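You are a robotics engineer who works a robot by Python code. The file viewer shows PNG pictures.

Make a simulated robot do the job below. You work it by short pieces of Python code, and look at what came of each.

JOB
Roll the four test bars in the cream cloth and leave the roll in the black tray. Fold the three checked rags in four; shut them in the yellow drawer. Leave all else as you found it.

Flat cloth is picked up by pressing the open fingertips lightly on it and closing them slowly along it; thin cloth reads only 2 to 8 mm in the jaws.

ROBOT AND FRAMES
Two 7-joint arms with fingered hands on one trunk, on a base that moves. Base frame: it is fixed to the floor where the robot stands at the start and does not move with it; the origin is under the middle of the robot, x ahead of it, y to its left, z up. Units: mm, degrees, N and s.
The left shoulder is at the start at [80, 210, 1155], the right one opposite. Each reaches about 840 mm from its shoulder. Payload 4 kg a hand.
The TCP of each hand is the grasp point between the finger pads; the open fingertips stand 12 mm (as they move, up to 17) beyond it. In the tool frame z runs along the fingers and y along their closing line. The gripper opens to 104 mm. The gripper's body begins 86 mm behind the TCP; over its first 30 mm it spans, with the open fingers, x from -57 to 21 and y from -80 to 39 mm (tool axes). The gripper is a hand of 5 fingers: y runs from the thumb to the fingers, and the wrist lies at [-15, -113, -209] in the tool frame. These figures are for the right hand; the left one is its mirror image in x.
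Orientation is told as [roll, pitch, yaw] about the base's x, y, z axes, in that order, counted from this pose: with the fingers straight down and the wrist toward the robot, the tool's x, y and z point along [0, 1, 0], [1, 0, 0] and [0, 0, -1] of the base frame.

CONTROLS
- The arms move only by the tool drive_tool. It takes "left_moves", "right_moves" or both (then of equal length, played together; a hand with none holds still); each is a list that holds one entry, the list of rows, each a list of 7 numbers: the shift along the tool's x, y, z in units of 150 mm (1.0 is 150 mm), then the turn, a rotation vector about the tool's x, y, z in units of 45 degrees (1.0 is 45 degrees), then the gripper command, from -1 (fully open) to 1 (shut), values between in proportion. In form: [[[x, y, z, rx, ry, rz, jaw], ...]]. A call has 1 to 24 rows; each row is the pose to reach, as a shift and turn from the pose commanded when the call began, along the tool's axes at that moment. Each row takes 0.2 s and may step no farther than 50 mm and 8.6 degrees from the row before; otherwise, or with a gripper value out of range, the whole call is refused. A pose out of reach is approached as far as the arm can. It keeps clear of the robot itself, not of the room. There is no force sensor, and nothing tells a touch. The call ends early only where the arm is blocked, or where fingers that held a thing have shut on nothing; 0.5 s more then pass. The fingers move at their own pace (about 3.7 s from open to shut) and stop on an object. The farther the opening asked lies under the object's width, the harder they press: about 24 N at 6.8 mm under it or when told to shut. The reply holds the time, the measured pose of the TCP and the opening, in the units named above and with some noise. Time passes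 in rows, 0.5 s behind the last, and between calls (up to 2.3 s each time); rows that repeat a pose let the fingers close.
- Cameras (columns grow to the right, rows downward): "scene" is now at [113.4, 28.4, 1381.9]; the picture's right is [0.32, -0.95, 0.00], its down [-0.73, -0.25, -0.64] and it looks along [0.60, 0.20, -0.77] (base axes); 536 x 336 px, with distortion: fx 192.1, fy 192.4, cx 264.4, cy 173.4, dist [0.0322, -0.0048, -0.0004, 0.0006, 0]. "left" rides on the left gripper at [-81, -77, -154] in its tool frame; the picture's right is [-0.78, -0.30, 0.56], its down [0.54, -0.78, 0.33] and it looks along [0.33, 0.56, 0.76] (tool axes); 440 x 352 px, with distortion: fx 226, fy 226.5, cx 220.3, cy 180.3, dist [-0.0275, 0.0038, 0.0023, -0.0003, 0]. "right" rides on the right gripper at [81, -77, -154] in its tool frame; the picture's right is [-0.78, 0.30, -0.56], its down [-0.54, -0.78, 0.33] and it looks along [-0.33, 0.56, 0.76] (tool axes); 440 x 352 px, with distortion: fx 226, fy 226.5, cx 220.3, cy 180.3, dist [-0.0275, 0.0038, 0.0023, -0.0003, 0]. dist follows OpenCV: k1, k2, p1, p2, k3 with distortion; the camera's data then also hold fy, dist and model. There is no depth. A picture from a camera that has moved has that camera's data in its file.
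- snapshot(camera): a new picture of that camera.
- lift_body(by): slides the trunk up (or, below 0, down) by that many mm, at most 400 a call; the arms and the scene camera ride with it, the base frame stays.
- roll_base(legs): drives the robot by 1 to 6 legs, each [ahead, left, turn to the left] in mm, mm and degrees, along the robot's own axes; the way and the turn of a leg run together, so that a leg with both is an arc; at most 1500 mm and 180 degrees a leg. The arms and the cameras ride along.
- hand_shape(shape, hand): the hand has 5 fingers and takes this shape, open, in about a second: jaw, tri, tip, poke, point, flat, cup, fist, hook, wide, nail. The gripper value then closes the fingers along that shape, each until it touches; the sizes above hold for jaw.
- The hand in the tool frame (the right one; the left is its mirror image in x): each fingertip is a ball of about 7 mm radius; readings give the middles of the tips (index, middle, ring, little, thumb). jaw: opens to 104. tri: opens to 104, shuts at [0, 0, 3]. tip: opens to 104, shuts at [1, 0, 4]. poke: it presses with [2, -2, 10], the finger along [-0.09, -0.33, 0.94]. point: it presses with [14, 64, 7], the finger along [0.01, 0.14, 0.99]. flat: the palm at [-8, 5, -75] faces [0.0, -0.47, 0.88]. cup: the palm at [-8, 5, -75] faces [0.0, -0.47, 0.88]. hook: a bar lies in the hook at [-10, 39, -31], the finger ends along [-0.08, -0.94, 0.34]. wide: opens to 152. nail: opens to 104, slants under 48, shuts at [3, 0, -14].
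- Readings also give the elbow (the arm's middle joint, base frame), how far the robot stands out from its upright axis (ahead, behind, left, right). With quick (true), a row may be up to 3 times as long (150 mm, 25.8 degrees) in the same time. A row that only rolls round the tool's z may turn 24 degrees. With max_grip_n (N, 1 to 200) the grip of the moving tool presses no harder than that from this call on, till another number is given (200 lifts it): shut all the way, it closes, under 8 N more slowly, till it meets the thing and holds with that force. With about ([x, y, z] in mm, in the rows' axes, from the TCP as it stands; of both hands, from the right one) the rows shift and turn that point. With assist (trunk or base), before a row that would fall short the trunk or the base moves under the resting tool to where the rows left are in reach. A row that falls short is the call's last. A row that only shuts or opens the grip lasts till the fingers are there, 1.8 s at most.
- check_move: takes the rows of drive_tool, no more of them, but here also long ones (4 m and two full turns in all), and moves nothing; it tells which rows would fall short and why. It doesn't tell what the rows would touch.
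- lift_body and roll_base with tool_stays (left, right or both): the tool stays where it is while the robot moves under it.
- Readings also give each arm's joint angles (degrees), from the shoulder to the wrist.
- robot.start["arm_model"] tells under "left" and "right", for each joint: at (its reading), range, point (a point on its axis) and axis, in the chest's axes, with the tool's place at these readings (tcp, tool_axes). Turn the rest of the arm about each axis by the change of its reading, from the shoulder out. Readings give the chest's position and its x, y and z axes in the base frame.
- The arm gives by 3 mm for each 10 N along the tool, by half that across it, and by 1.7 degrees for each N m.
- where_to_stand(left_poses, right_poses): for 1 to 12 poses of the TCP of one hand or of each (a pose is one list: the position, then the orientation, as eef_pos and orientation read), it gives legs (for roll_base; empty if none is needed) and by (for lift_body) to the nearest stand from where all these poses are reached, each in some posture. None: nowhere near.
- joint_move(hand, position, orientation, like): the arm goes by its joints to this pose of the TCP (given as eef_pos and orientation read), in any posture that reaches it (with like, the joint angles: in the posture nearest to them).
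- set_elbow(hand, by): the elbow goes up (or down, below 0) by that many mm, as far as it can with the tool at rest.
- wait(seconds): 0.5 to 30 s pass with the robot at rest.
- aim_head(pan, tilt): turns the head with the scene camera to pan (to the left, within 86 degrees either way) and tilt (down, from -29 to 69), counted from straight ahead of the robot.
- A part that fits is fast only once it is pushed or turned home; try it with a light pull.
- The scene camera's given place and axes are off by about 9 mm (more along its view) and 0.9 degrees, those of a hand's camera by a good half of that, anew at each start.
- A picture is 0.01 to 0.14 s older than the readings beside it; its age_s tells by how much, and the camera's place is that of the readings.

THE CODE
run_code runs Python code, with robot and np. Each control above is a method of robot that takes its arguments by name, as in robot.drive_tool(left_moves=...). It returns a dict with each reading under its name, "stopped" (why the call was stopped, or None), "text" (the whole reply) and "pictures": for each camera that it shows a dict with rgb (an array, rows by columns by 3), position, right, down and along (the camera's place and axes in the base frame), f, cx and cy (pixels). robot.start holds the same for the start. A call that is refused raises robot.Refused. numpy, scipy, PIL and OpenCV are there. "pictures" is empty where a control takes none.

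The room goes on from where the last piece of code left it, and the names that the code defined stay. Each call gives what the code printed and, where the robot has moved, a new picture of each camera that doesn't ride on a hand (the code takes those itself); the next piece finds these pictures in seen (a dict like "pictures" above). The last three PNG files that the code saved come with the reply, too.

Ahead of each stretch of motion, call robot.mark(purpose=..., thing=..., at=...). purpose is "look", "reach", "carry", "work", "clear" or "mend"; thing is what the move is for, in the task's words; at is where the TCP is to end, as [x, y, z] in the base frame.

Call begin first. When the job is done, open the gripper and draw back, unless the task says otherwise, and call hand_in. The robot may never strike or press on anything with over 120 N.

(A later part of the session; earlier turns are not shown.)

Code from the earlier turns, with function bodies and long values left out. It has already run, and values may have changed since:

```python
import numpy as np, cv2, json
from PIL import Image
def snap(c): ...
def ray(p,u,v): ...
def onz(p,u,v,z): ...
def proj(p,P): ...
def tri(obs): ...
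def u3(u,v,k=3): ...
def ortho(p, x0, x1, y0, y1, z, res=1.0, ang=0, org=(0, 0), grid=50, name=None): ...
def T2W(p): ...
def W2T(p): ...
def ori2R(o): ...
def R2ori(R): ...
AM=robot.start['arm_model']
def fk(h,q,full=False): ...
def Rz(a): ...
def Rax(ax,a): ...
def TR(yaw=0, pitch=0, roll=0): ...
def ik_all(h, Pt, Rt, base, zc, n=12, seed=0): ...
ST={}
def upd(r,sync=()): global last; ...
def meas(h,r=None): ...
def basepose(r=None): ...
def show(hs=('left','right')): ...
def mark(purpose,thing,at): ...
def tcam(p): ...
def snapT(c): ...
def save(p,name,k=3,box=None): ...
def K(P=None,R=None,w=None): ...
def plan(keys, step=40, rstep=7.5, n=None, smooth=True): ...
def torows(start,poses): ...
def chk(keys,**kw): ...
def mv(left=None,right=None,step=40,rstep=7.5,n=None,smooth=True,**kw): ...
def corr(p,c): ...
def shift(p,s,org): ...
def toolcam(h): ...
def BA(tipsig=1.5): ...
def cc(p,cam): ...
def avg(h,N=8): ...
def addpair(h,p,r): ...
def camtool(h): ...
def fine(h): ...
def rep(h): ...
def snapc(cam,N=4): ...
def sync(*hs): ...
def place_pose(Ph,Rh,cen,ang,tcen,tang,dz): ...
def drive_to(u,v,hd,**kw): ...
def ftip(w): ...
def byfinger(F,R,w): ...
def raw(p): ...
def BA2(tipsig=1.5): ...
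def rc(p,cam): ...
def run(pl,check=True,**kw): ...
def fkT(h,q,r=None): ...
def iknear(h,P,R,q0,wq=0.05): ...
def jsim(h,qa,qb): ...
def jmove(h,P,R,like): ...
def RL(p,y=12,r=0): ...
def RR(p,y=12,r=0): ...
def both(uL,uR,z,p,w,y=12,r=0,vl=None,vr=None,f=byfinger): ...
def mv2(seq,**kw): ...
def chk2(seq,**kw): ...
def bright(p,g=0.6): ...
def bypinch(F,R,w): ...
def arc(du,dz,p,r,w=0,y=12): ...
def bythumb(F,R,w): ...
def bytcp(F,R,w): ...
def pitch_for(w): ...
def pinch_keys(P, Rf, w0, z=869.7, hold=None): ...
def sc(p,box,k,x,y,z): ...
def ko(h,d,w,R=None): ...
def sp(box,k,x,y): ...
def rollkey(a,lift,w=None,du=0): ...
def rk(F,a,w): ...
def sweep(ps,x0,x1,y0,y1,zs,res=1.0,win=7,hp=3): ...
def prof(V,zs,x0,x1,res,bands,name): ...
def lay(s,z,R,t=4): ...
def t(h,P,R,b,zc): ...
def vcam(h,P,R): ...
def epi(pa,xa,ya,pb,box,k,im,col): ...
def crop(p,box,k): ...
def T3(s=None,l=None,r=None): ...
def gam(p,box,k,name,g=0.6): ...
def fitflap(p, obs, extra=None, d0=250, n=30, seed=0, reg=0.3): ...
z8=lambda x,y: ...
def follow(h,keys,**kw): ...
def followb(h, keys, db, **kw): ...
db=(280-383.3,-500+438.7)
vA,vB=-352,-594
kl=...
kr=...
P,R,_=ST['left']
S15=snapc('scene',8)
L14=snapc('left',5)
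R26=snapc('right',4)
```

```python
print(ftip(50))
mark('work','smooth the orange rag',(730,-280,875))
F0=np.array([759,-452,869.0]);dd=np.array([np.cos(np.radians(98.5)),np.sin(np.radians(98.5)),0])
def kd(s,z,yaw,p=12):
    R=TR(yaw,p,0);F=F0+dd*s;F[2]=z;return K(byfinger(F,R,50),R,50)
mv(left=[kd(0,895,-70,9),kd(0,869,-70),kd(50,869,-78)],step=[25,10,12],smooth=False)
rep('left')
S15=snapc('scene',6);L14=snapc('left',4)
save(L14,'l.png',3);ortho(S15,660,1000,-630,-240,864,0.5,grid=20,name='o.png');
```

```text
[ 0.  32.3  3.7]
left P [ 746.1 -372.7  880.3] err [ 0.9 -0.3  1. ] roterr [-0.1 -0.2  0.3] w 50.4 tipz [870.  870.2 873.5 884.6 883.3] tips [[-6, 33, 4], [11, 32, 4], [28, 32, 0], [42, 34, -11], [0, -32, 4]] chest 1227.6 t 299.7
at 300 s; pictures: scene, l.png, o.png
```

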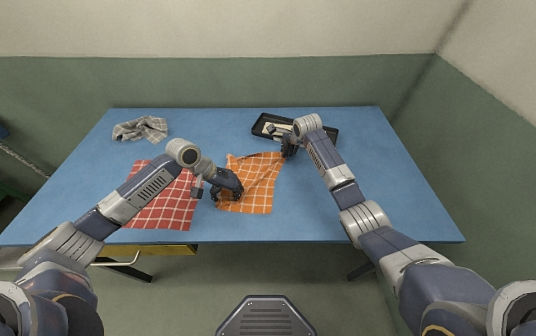

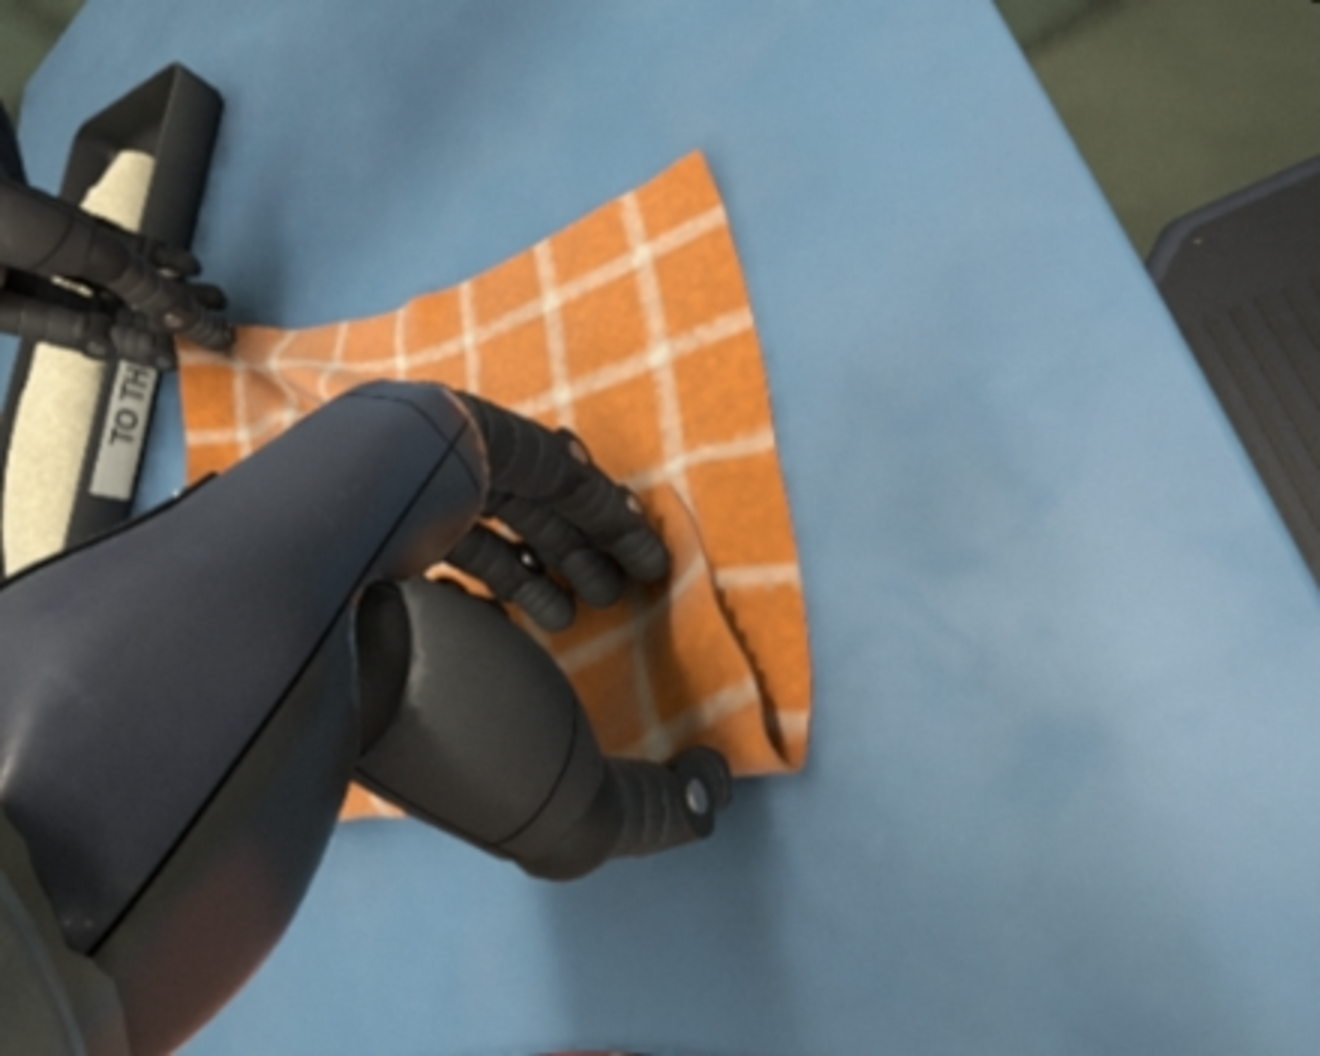

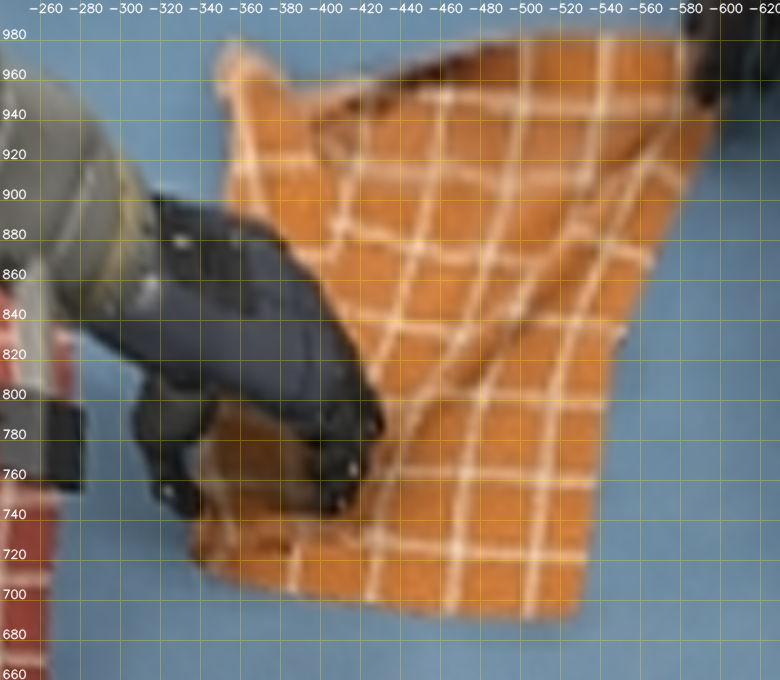

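```python
P,R,_=ST['right']
mark('work','hold the orange rag down',(735,-507,870))
Rc=TR(-3,-1.4,0)
mv(right=[K(P,R,24),K(P+[8,-8,30],TR(0,2,6),36),K((830,-550,935),TR(-2,0,2),52),K((738,-508,900),Rc,52),K((735,-507,869.6),Rc,52)],n=[2,2,None,None,3],step=35)
rep('right')
mark('work','smooth the orange rag',(730,-240,875))
mv(left=[kd(130,869,-88),kd(160,869,-93)],step=16,smooth=False)
rep('left')
S15=snapc('scene',6);L14=snapc('left',4);R26=snapc('right',4)
save(L14,'l.png',3);save(R26,'r.png',3);ortho(S15,660,1020,-630,-200,864,0.5,grid=20,name='o.png');
```

```text
right P [ 734.6 -506.6  872.5] err [-0.4  0.4  2.9] roterr [ 0.2  0.1 -0. ] w 51.0 tipz [869.7 869.6 873.6 884.9 868.4] tips [[6, 33, 4], [-11, 32, 4], [-29, 33, 0], [-41, 35, -12], [-1, -34, 3]] chest 1227.5 t 304.5
left P [ 737.2 -263.1  880.6] err [ 0.3 -0.1  1.3] roterr [-0.3 -0.1  0.2] w 49.5 tipz [870.3 871.3 873.9 885.  883.5] tips [[-8, 31, 4], [10, 32, 3], [28, 32, 0], [42, 34, -11], [0, -32, 4]] chest 1227.6 t 306.6
at 307 s; pictures: scene, l.png, r.png, o.png
```

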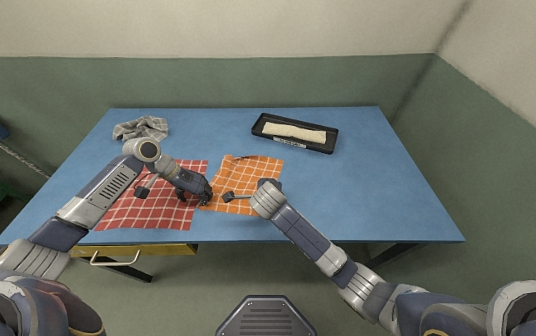

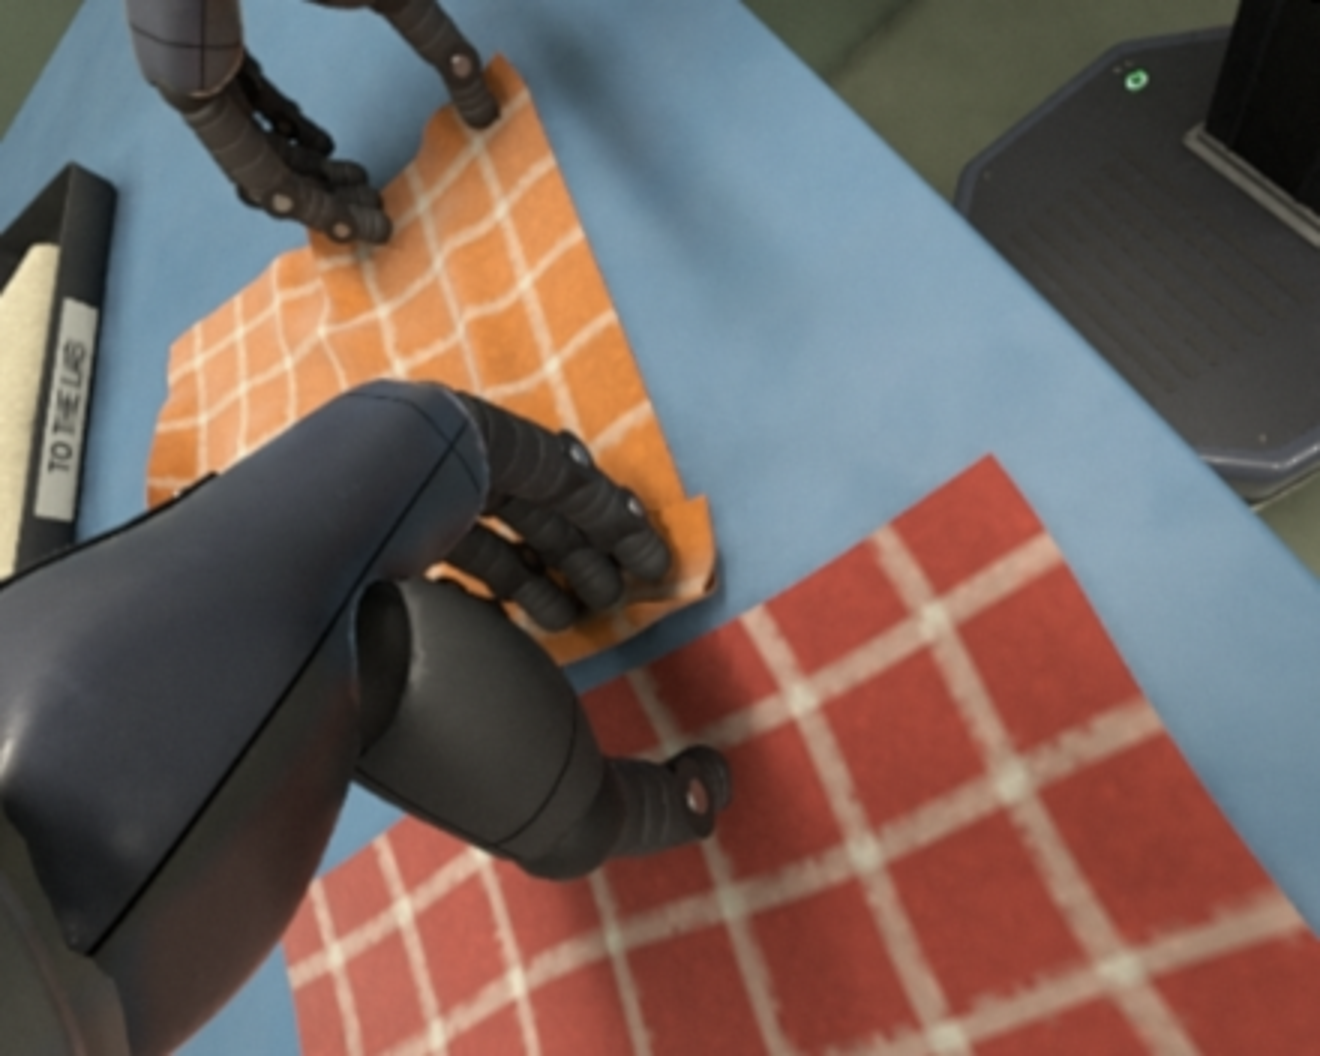

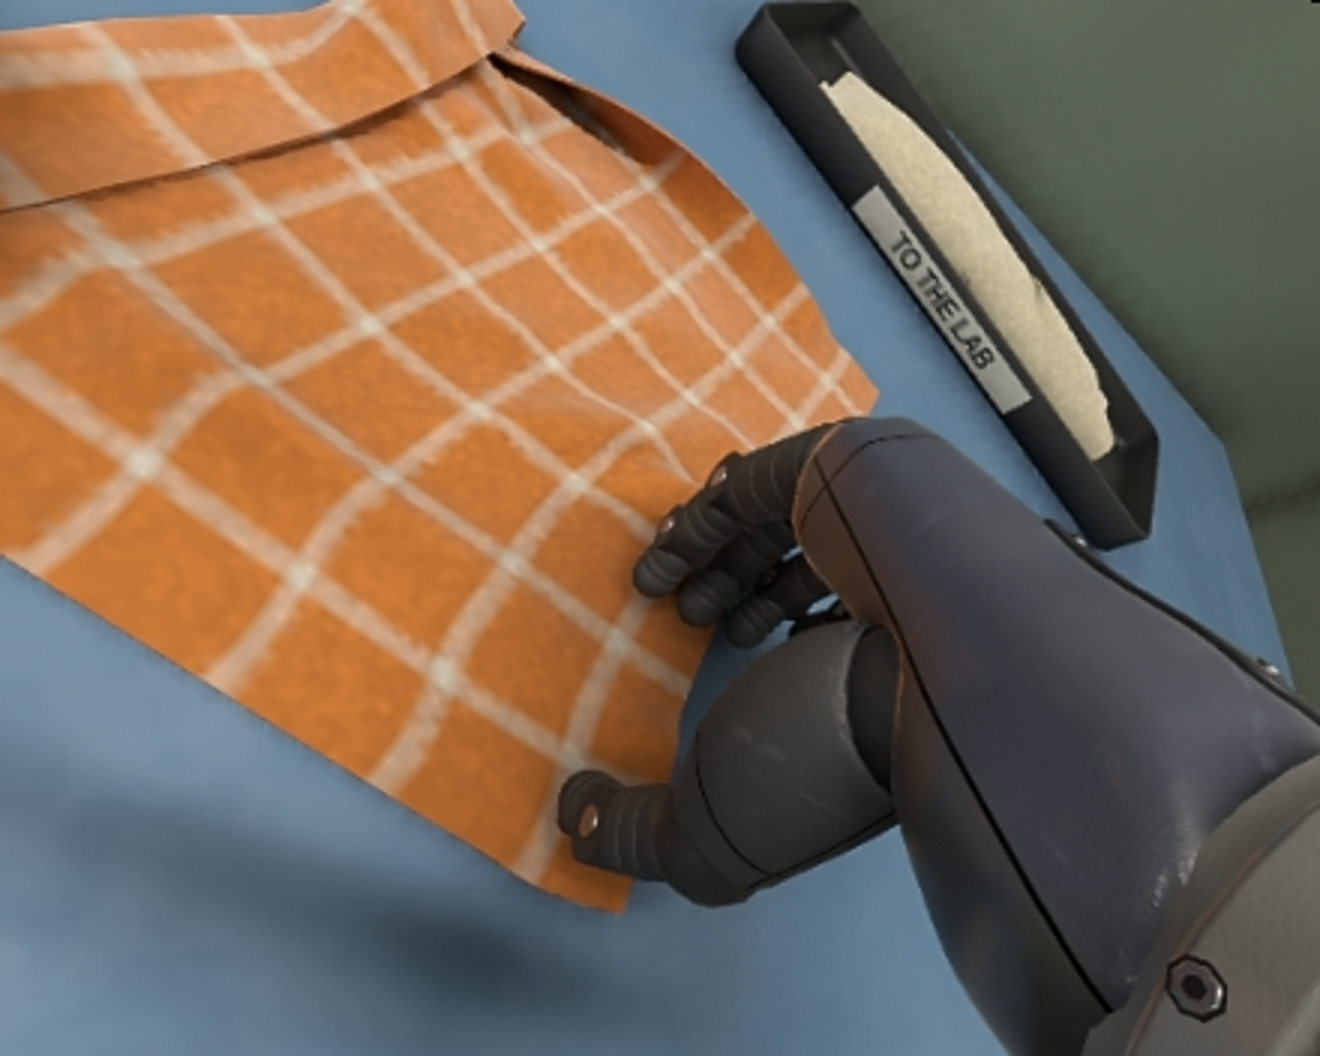

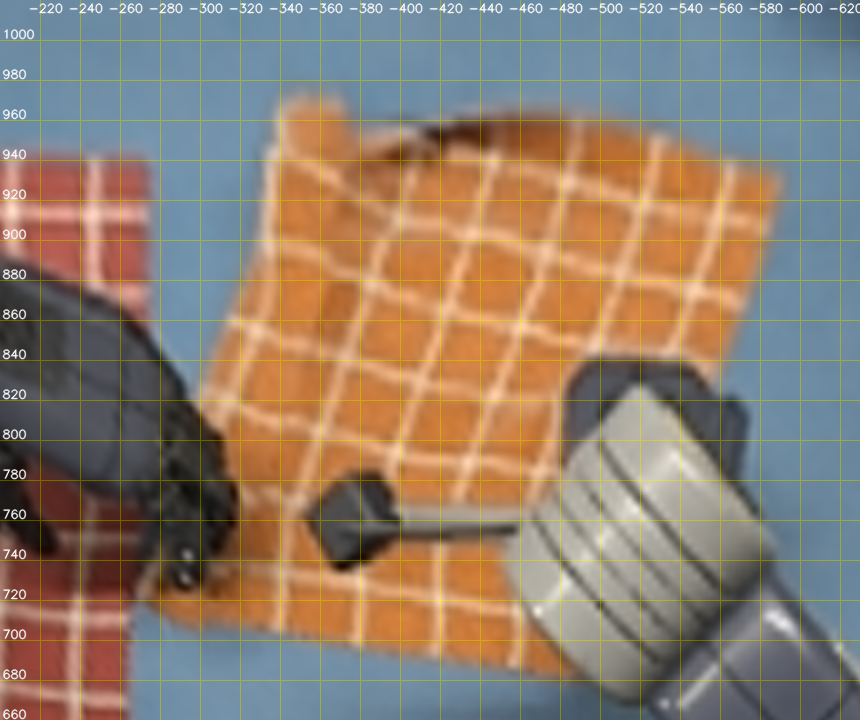

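```python
mark('work','smooth the orange rag',(728,-580,874))
mv(right=pinch_keys((735,-506),lambda p:TR(-3,p,0),52,z=869.8),smooth=False,max_grip_n=12)
rep('right')
P=ST['right'][0]
mv(right=[K(P+[-4,-35,5]),K(P+[-8,-75,5])],left=[kd(160,870,-93),kd(162,869.5,-94)],step=10,smooth=False)
rep('right');rep('left')
S15=snapc('scene',6);L14=snapc('left',4);R26=snapc('right',4)
save(L14,'l.png',3);save(R26,'r.png',3);ortho(S15,660,1020,-660,-230,864,0.5,grid=20,name='o.png');
```

```text
right P [ 734.8 -505.7  870.7] err [-0.2  0.3  1.5] roterr [ 0.  -0.2 -0. ] w 8.6 tipz [867.5 868.5 871.5 883.9 869.9] tips [[6, 10, 4], [-11, 10, 3], [-28, 7, 0], [-43, 8, -13], [1, -5, 0]] chest 1227.6 t 309.9
right P [ 726.6 -581.2  874.3] err [-0.4 -0.2  0.1] roterr [ 0. -0. -0.] w 8.1 tipz [871.8 872.1 875.1 887.  873.5] tips [[6, 12, 4], [-11, 9, 3], [-28, 7, 0], [-41, 8, -12], [1, -5, 0]] chest 1227.5 t 312.3
left P [ 738.  -260.3  879.6] err [ 0.8  0.7 -0.2] roterr [-0.1  0.1  0.2] w 49.9 tipz [869.9 870.3 872.7 883.7 882.6] tips [[-6, 32, 3], [11, 32, 3], [28, 32, 0], [42, 34, -11], [0, -32, 4]] chest 1227.5 t 312.3
at 312 s; pictures: scene, l.png, r.png, o.png
```

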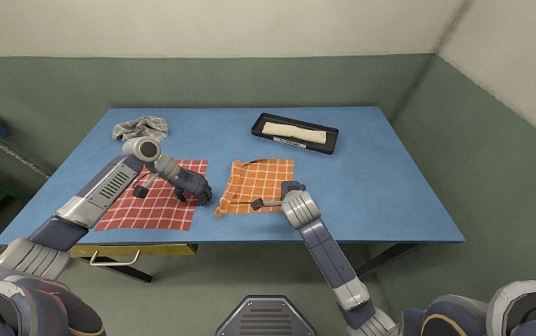

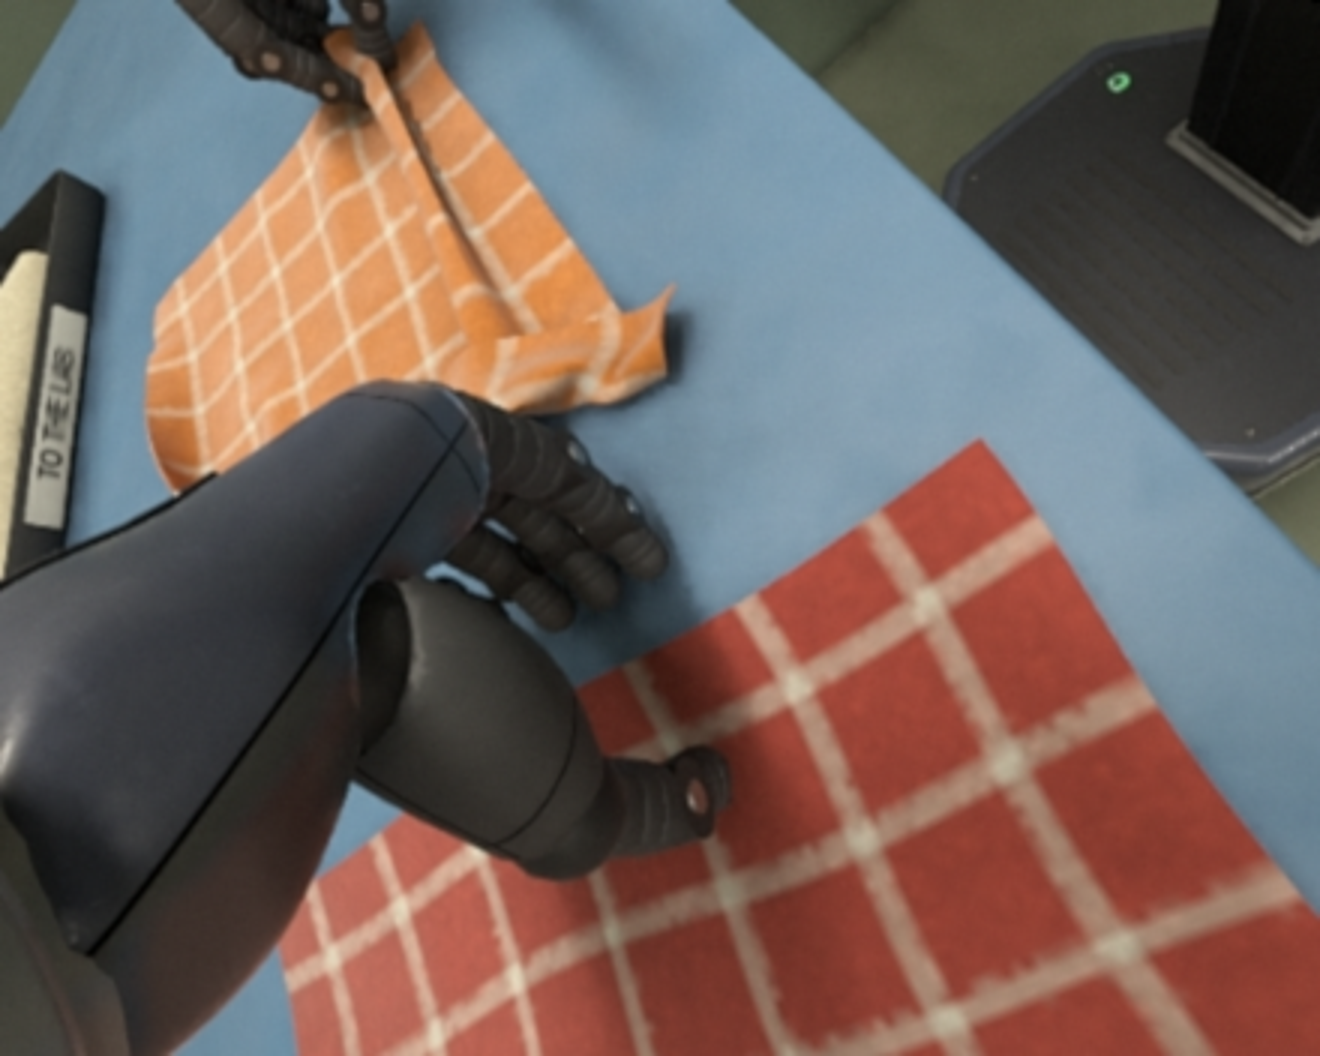

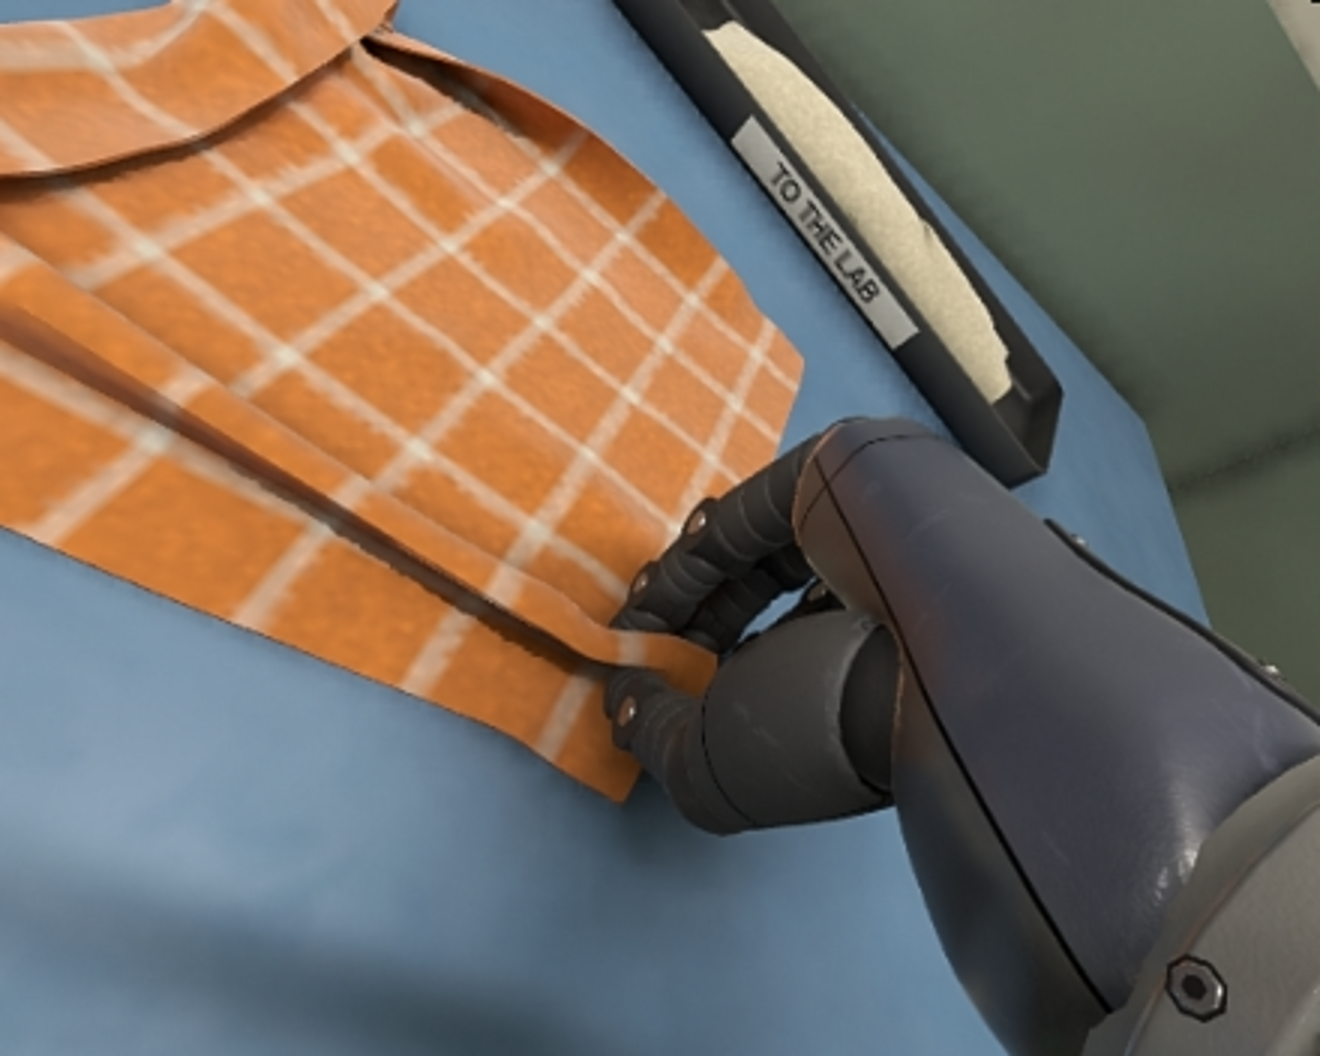

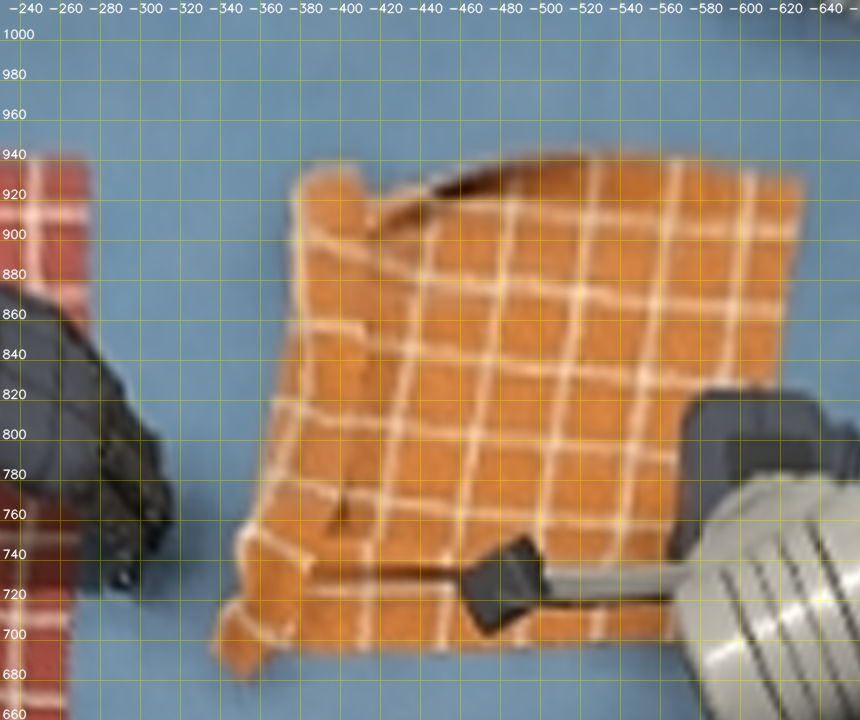

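```python
S15=snapc('scene',12);L14=snapc('left',8)
bl=(150,80,240,150);bs=(205,192,245,225)
gam(L14,bl,12,'l.png',0.9);gam(S15,bs,24,'s.png',0.9)
for q in [(675,287),(622,315),(497,338),(667,375),(560,328)]:
  print(q,[(z,onz(L14,*u3(*q),z)[:2].round().tolist(),((proj(S15,onz(L14,*u3(*q),z))[0]-bs[:2]+.5)*24).round().tolist()) for z in (862,870,878,886)])
```

```text
(675, 287) [(862, [677.0, -364.0], [411.0, 634.0]), (870, [677.0, -357.0], [349.0, 614.0]), (878, [676.0, -350.0], [286.0, 593.0]), (886, [676.0, -343.0], [222.0, 572.0])]
(622, 315) [(862, [697.0, -370.0], [476.0, 504.0]), (870, [696.0, -363.0], [413.0, 488.0]), (878, [694.0, -356.0], [349.0, 473.0]), (886, [693.0, -349.0], [283.0, 457.0])]
(497, 338) [(862, [742.0, -405.0], [742.0, 223.0]), (870, [739.0, -396.0], [673.0, 217.0]), (878, [735.0, -387.0], [603.0, 212.0]), (886, [732.0, -378.0], [530.0, 206.0])]
(667, 375) [(862, [696.0, -339.0], [255.0, 517.0]), (870, [694.0, -333.0], [200.0, 501.0]), (878, [693.0, -328.0], [143.0, 485.0]), (886, [691.0, -322.0], [85.0, 469.0])]
(560, 328) [(862, [718.0, -386.0], [599.0, 368.0]), (870, [716.0, -378.0], [534.0, 357.0]), (878, [714.0, -370.0], [467.0, 346.0]), (886, [711.0, -362.0], [398.0, 335.0])]
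at 312 s; pictures: l.png, s.png
```

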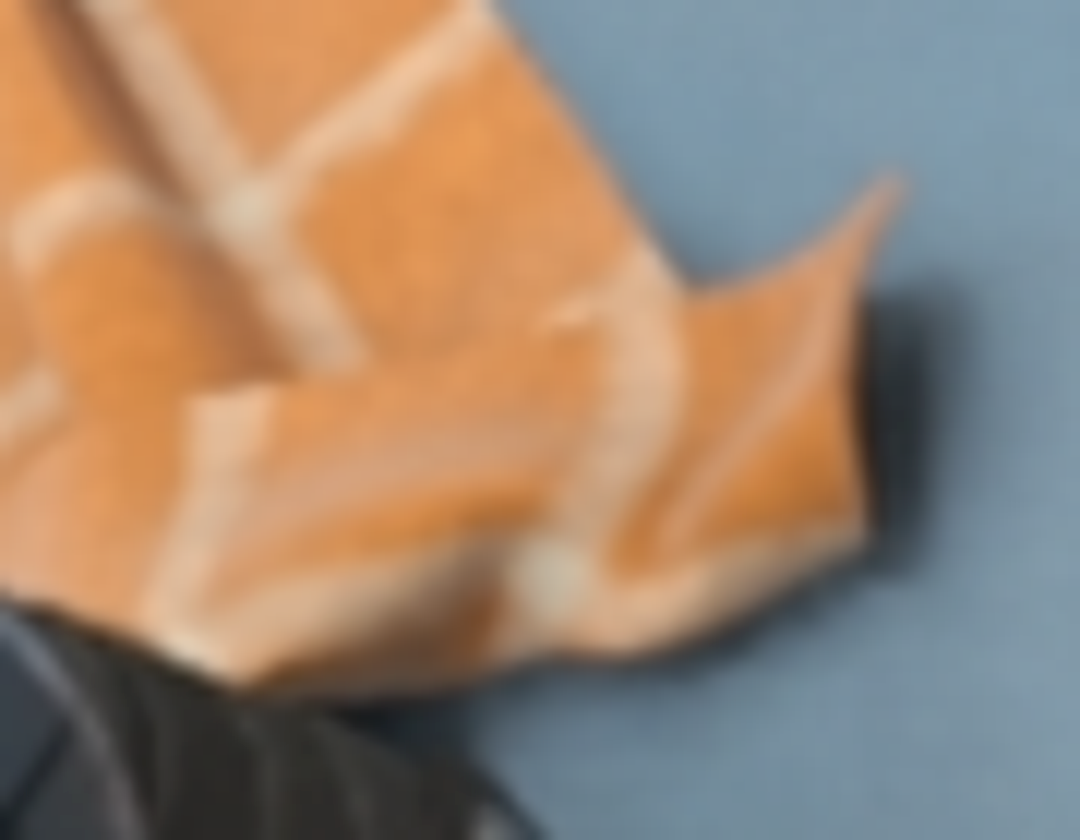

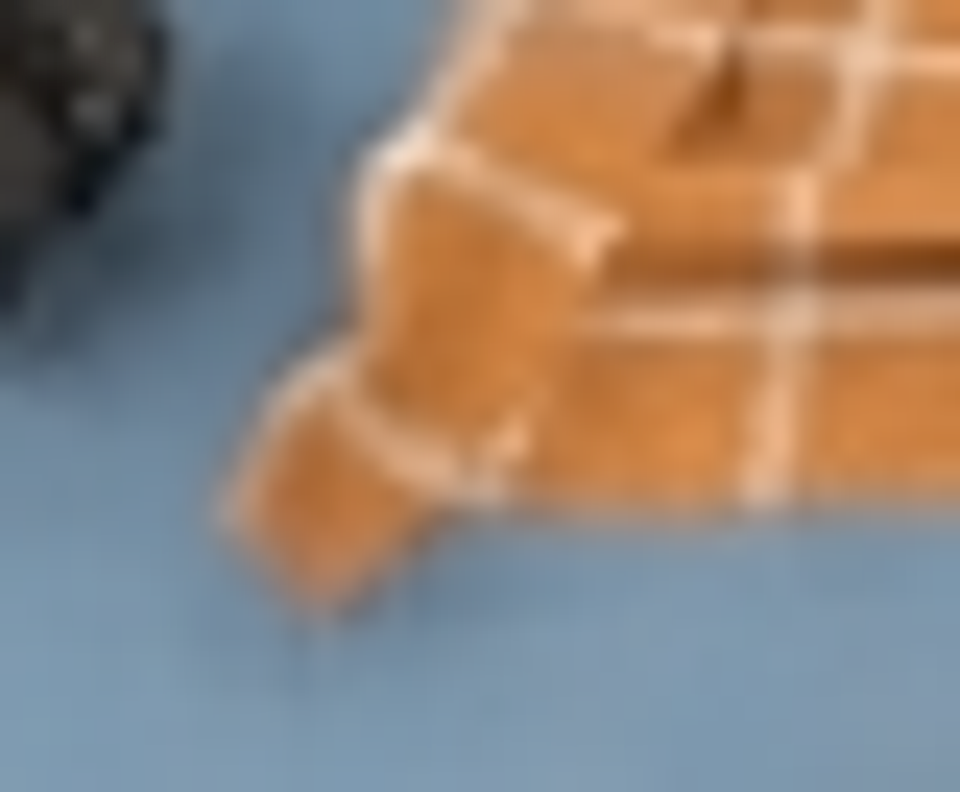

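```python
def byindex(F,R,w,h='left'): return np.array(F,float)-R@np.array([-6 if h=='left' else 6,w/2+7.3,3.5])
def ki(u,v,z,yaw=-100,p=10,r=22,w=50):
    R=TR(yaw,p,r);return K(byindex((u,v,z),R,w),R,w)
mark('work','smooth the orange rag',(700,-270,885))
ks=[ki(715,-320,905,-96,11,8),ki(681,-384,895),ki(680,-384,868.3),ki(680,-360,868.3),ki(685,-343,872),ki(692,-326,873),ki(702,-308,871.5),ki(716,-296,871.5),ki(722,-292,905,-85,5,12)]
print(follow('left',ks[:3]))
mv(left=ks,step=[25,30,12,9,9,9,10,10,18])
rep('left')
S15=snapc('scene',6);L14=snapc('left',4)
save(L14,'l.png',3);ortho(S15,660,1020,-660,-230,864,0.5,grid=20,name='o.png');
```

```text
(array([ 72.,  47., -94., 111.,  65., -72., -73.]), np.float64(0.0), 'elb', array([ 416.,  -80., 1024.]), 'wrist', array([ 639., -267., 1096.]))
left P [ 724.8 -259.5  911.8] err [ 0.5  0.4 -0.6] roterr [-0.1 -0.  -0.2] w 49.5 tipz [904.6 907.1 914.7 928.8 911. ] tips [[-6, 32, 3], [10, 32, 4], [28, 32, 0], [42, 34, -11], [0, -32, 4]] chest 1227.9 t 318.7
at 319 s; pictures: scene, l.png, o.png
```

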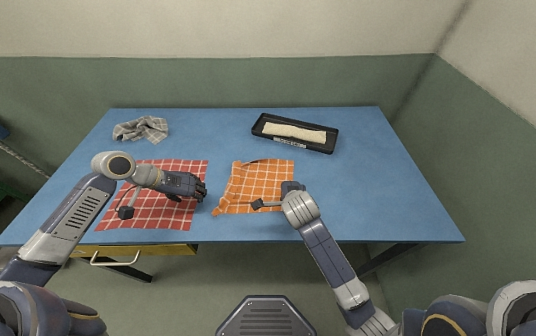

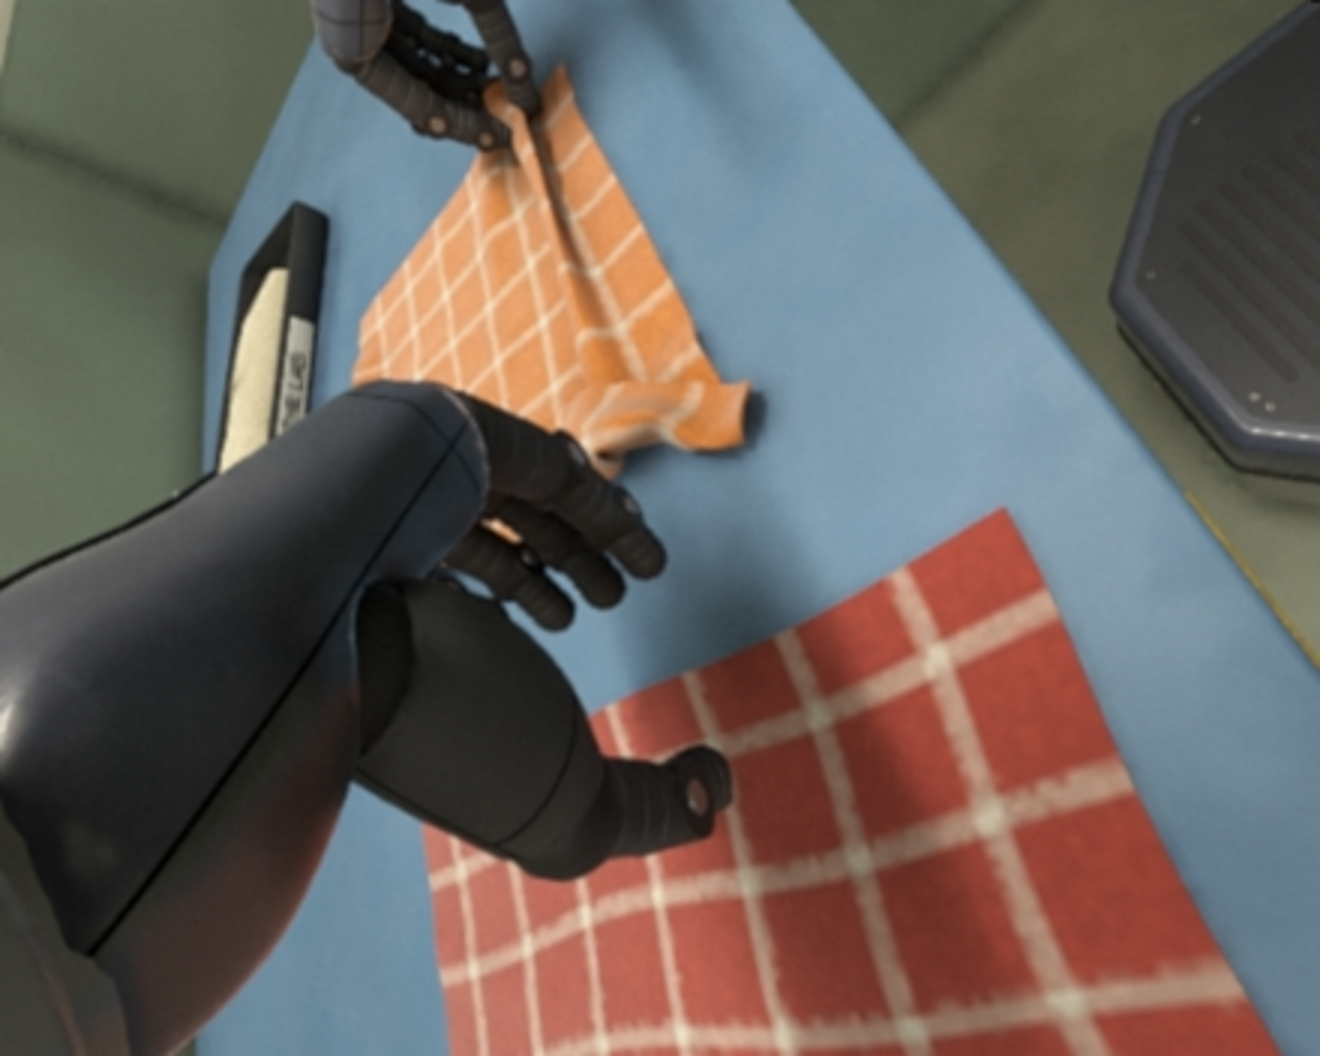

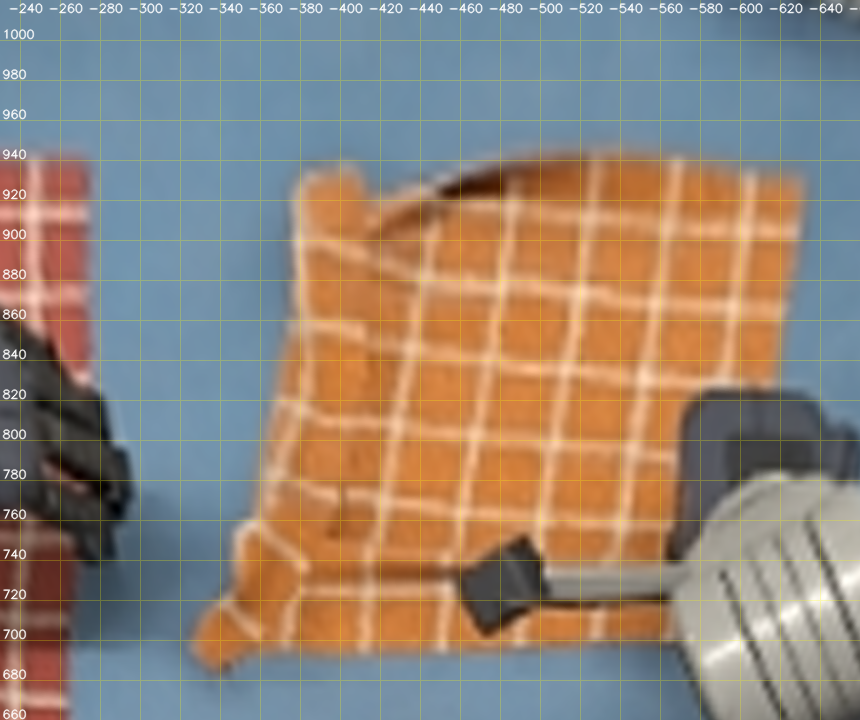

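```python
mark('mend','smooth the orange rag',(708,-262,880))
ks=[ki(700,-370,897,-104,12,0),ki(697,-374,867.4,-106,12,0),ki(700,-345,867.6,-104,12,0),ki(706,-293,867.2,-98,12,0),ki(708,-289,900,-85,6,0)]
mv(left=ks,step=[30,12,10,10,18],smooth=False)
rep('left');rep('right')
S15=snapc('scene',6);L14=snapc('left',4)
save(L14,'l.png',3);ortho(S15,660,1020,-660,-230,864,0.5,grid=20,name='o.png');
```

```text
left P [ 711.8 -257.4  906.4] err [ 0.6 -0.5 -0.5] roterr [-0.3 -0.1  0.1] w 49.5 tipz [899.9 899.  902.9 915.3 905.9] tips [[-6, 32, 3], [10, 32, 4], [28, 32, 0], [44, 35, -12], [0, -32, 4]] chest 1227.8 t 322.6
right P [ 727.  -580.7  874.1] err [ 0.   0.3 -0.1] roterr [-0.  0. -0.] w 7.0 tipz [870.2 872.7 874.7 886.6 873.7] tips [[5, 10, 5], [-11, 8, 2], [-27, 5, 0], [-42, 8, -12], [2, -4, 0]] chest 1227.8 t 322.6
at 323 s; pictures: scene, l.png, o.png
```

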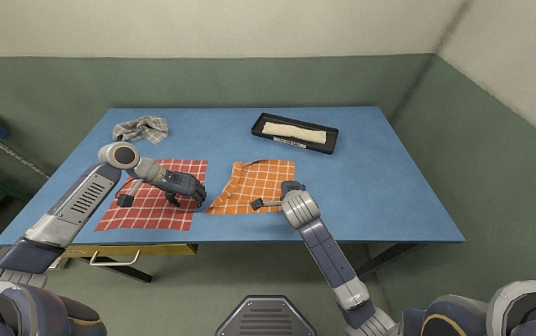

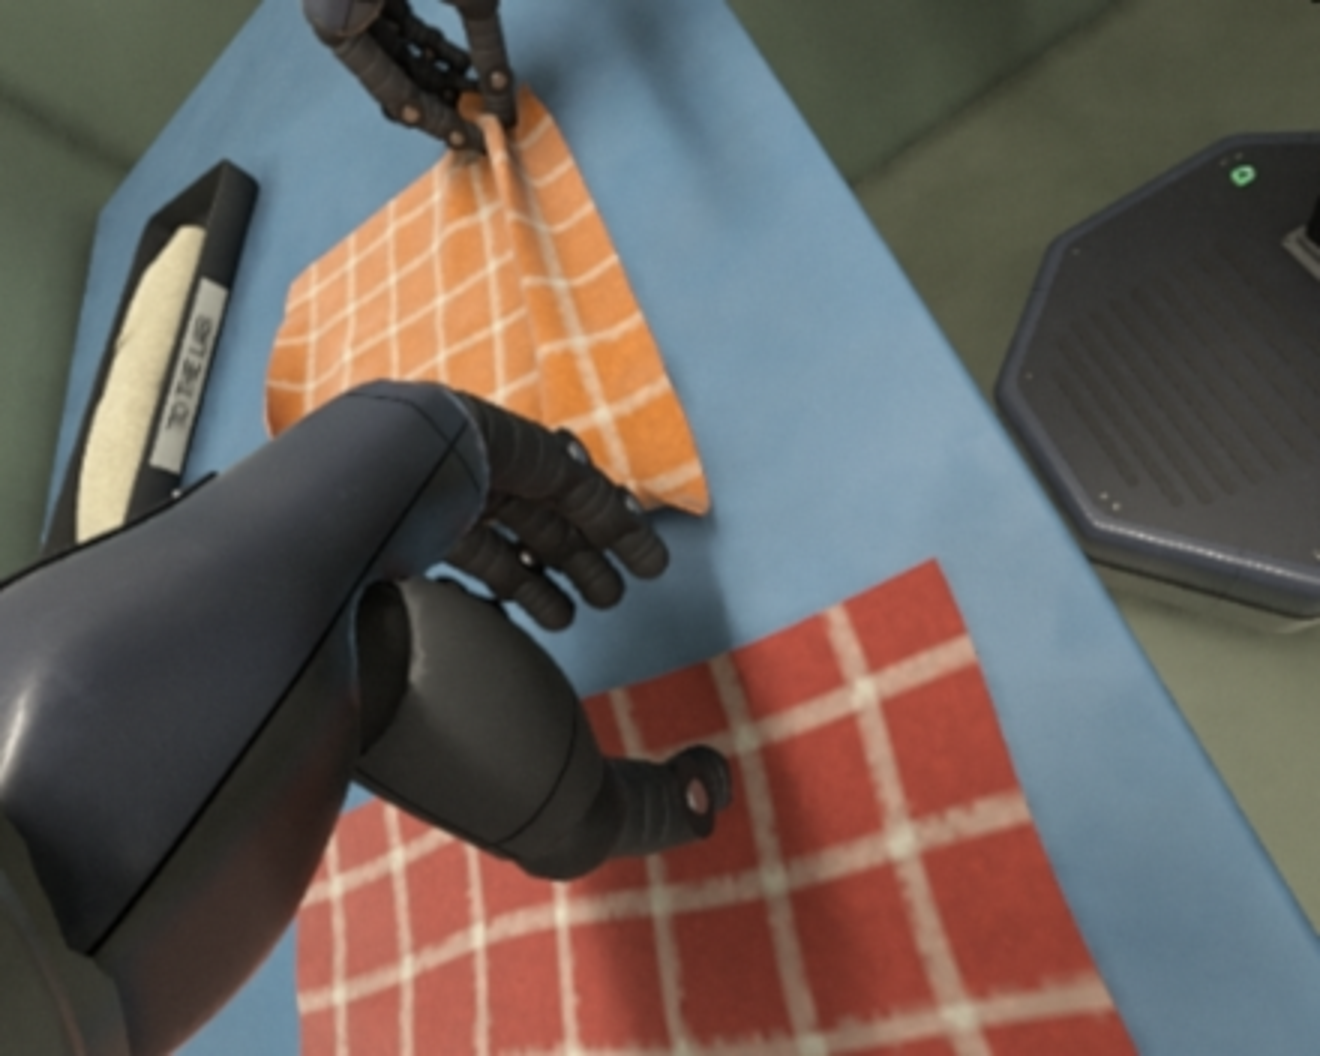

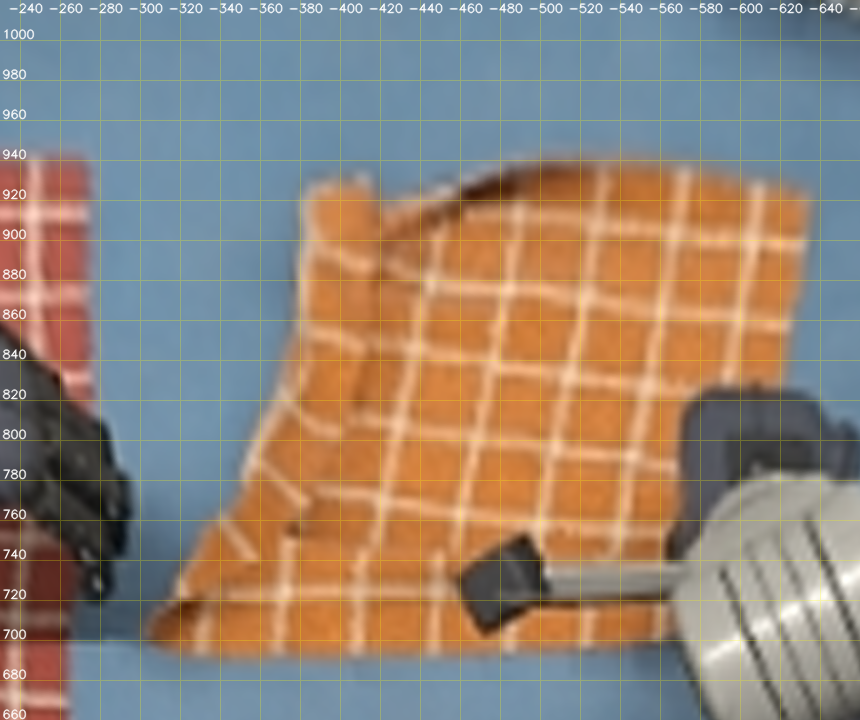

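```python
mark('work','smooth the orange rag',(770,-262,880))
ks=[ki(746,-374,900,-112,12,-3),ki(748,-378,867.8,-114,12,-3),ki(755,-348,868,-110,12,-3),ki(768,-294,867.2,-100,12,-3),ki(769,-290,900,-85,6,0),K((735,-315,925),TR(-35,-2,0),50)]
print(follow('left',ks))
mv(left=ks,step=[30,12,10,10,18,30],rstep=8.4,smooth=False)
rep('left');rep('right')
S15=snapc('scene',6);L14=snapc('left',4);R26=snapc('right',4)
save(L14,'l.png',3);Image.fromarray(np.hstack([ortho(p,660,980,-640,-270,864,0.5,grid=20) for p in (S15,L14)])).save('o.png')
```

```text
(array([ 73.,  46., -83., 112.,  53., -71.,  -6.]), np.float64(0.0), 'elb', array([ 409.,  -85., 1017.]), 'wrist', array([ 645., -234., 1130.]))
left P [ 736.1 -315.4  924.1] err [ 1.1 -0.4 -0.9] roterr [ 0.2 -0.   0.2] w 49.3 tipz [921.2 920.7 924.9 937.9 919.7] tips [[-6, 32, 4], [11, 32, 4], [28, 32, 0], [44, 35, -12], [0, -32, 3]] chest 1227.5 t 328.8
right P [ 726.9 -581.1  873.9] err [-0.1 -0.1 -0.3] roterr [-0. -0. -0.] w 7.0 tipz [870.1 872.6 874.5 886.4 874. ] tips [[5, 10, 5], [-11, 8, 2], [-27, 5, 0], [-42, 8, -12], [2, -3, 0]] chest 1227.5 t 328.8
at 329 s; pictures: scene, l.png, o.png
```

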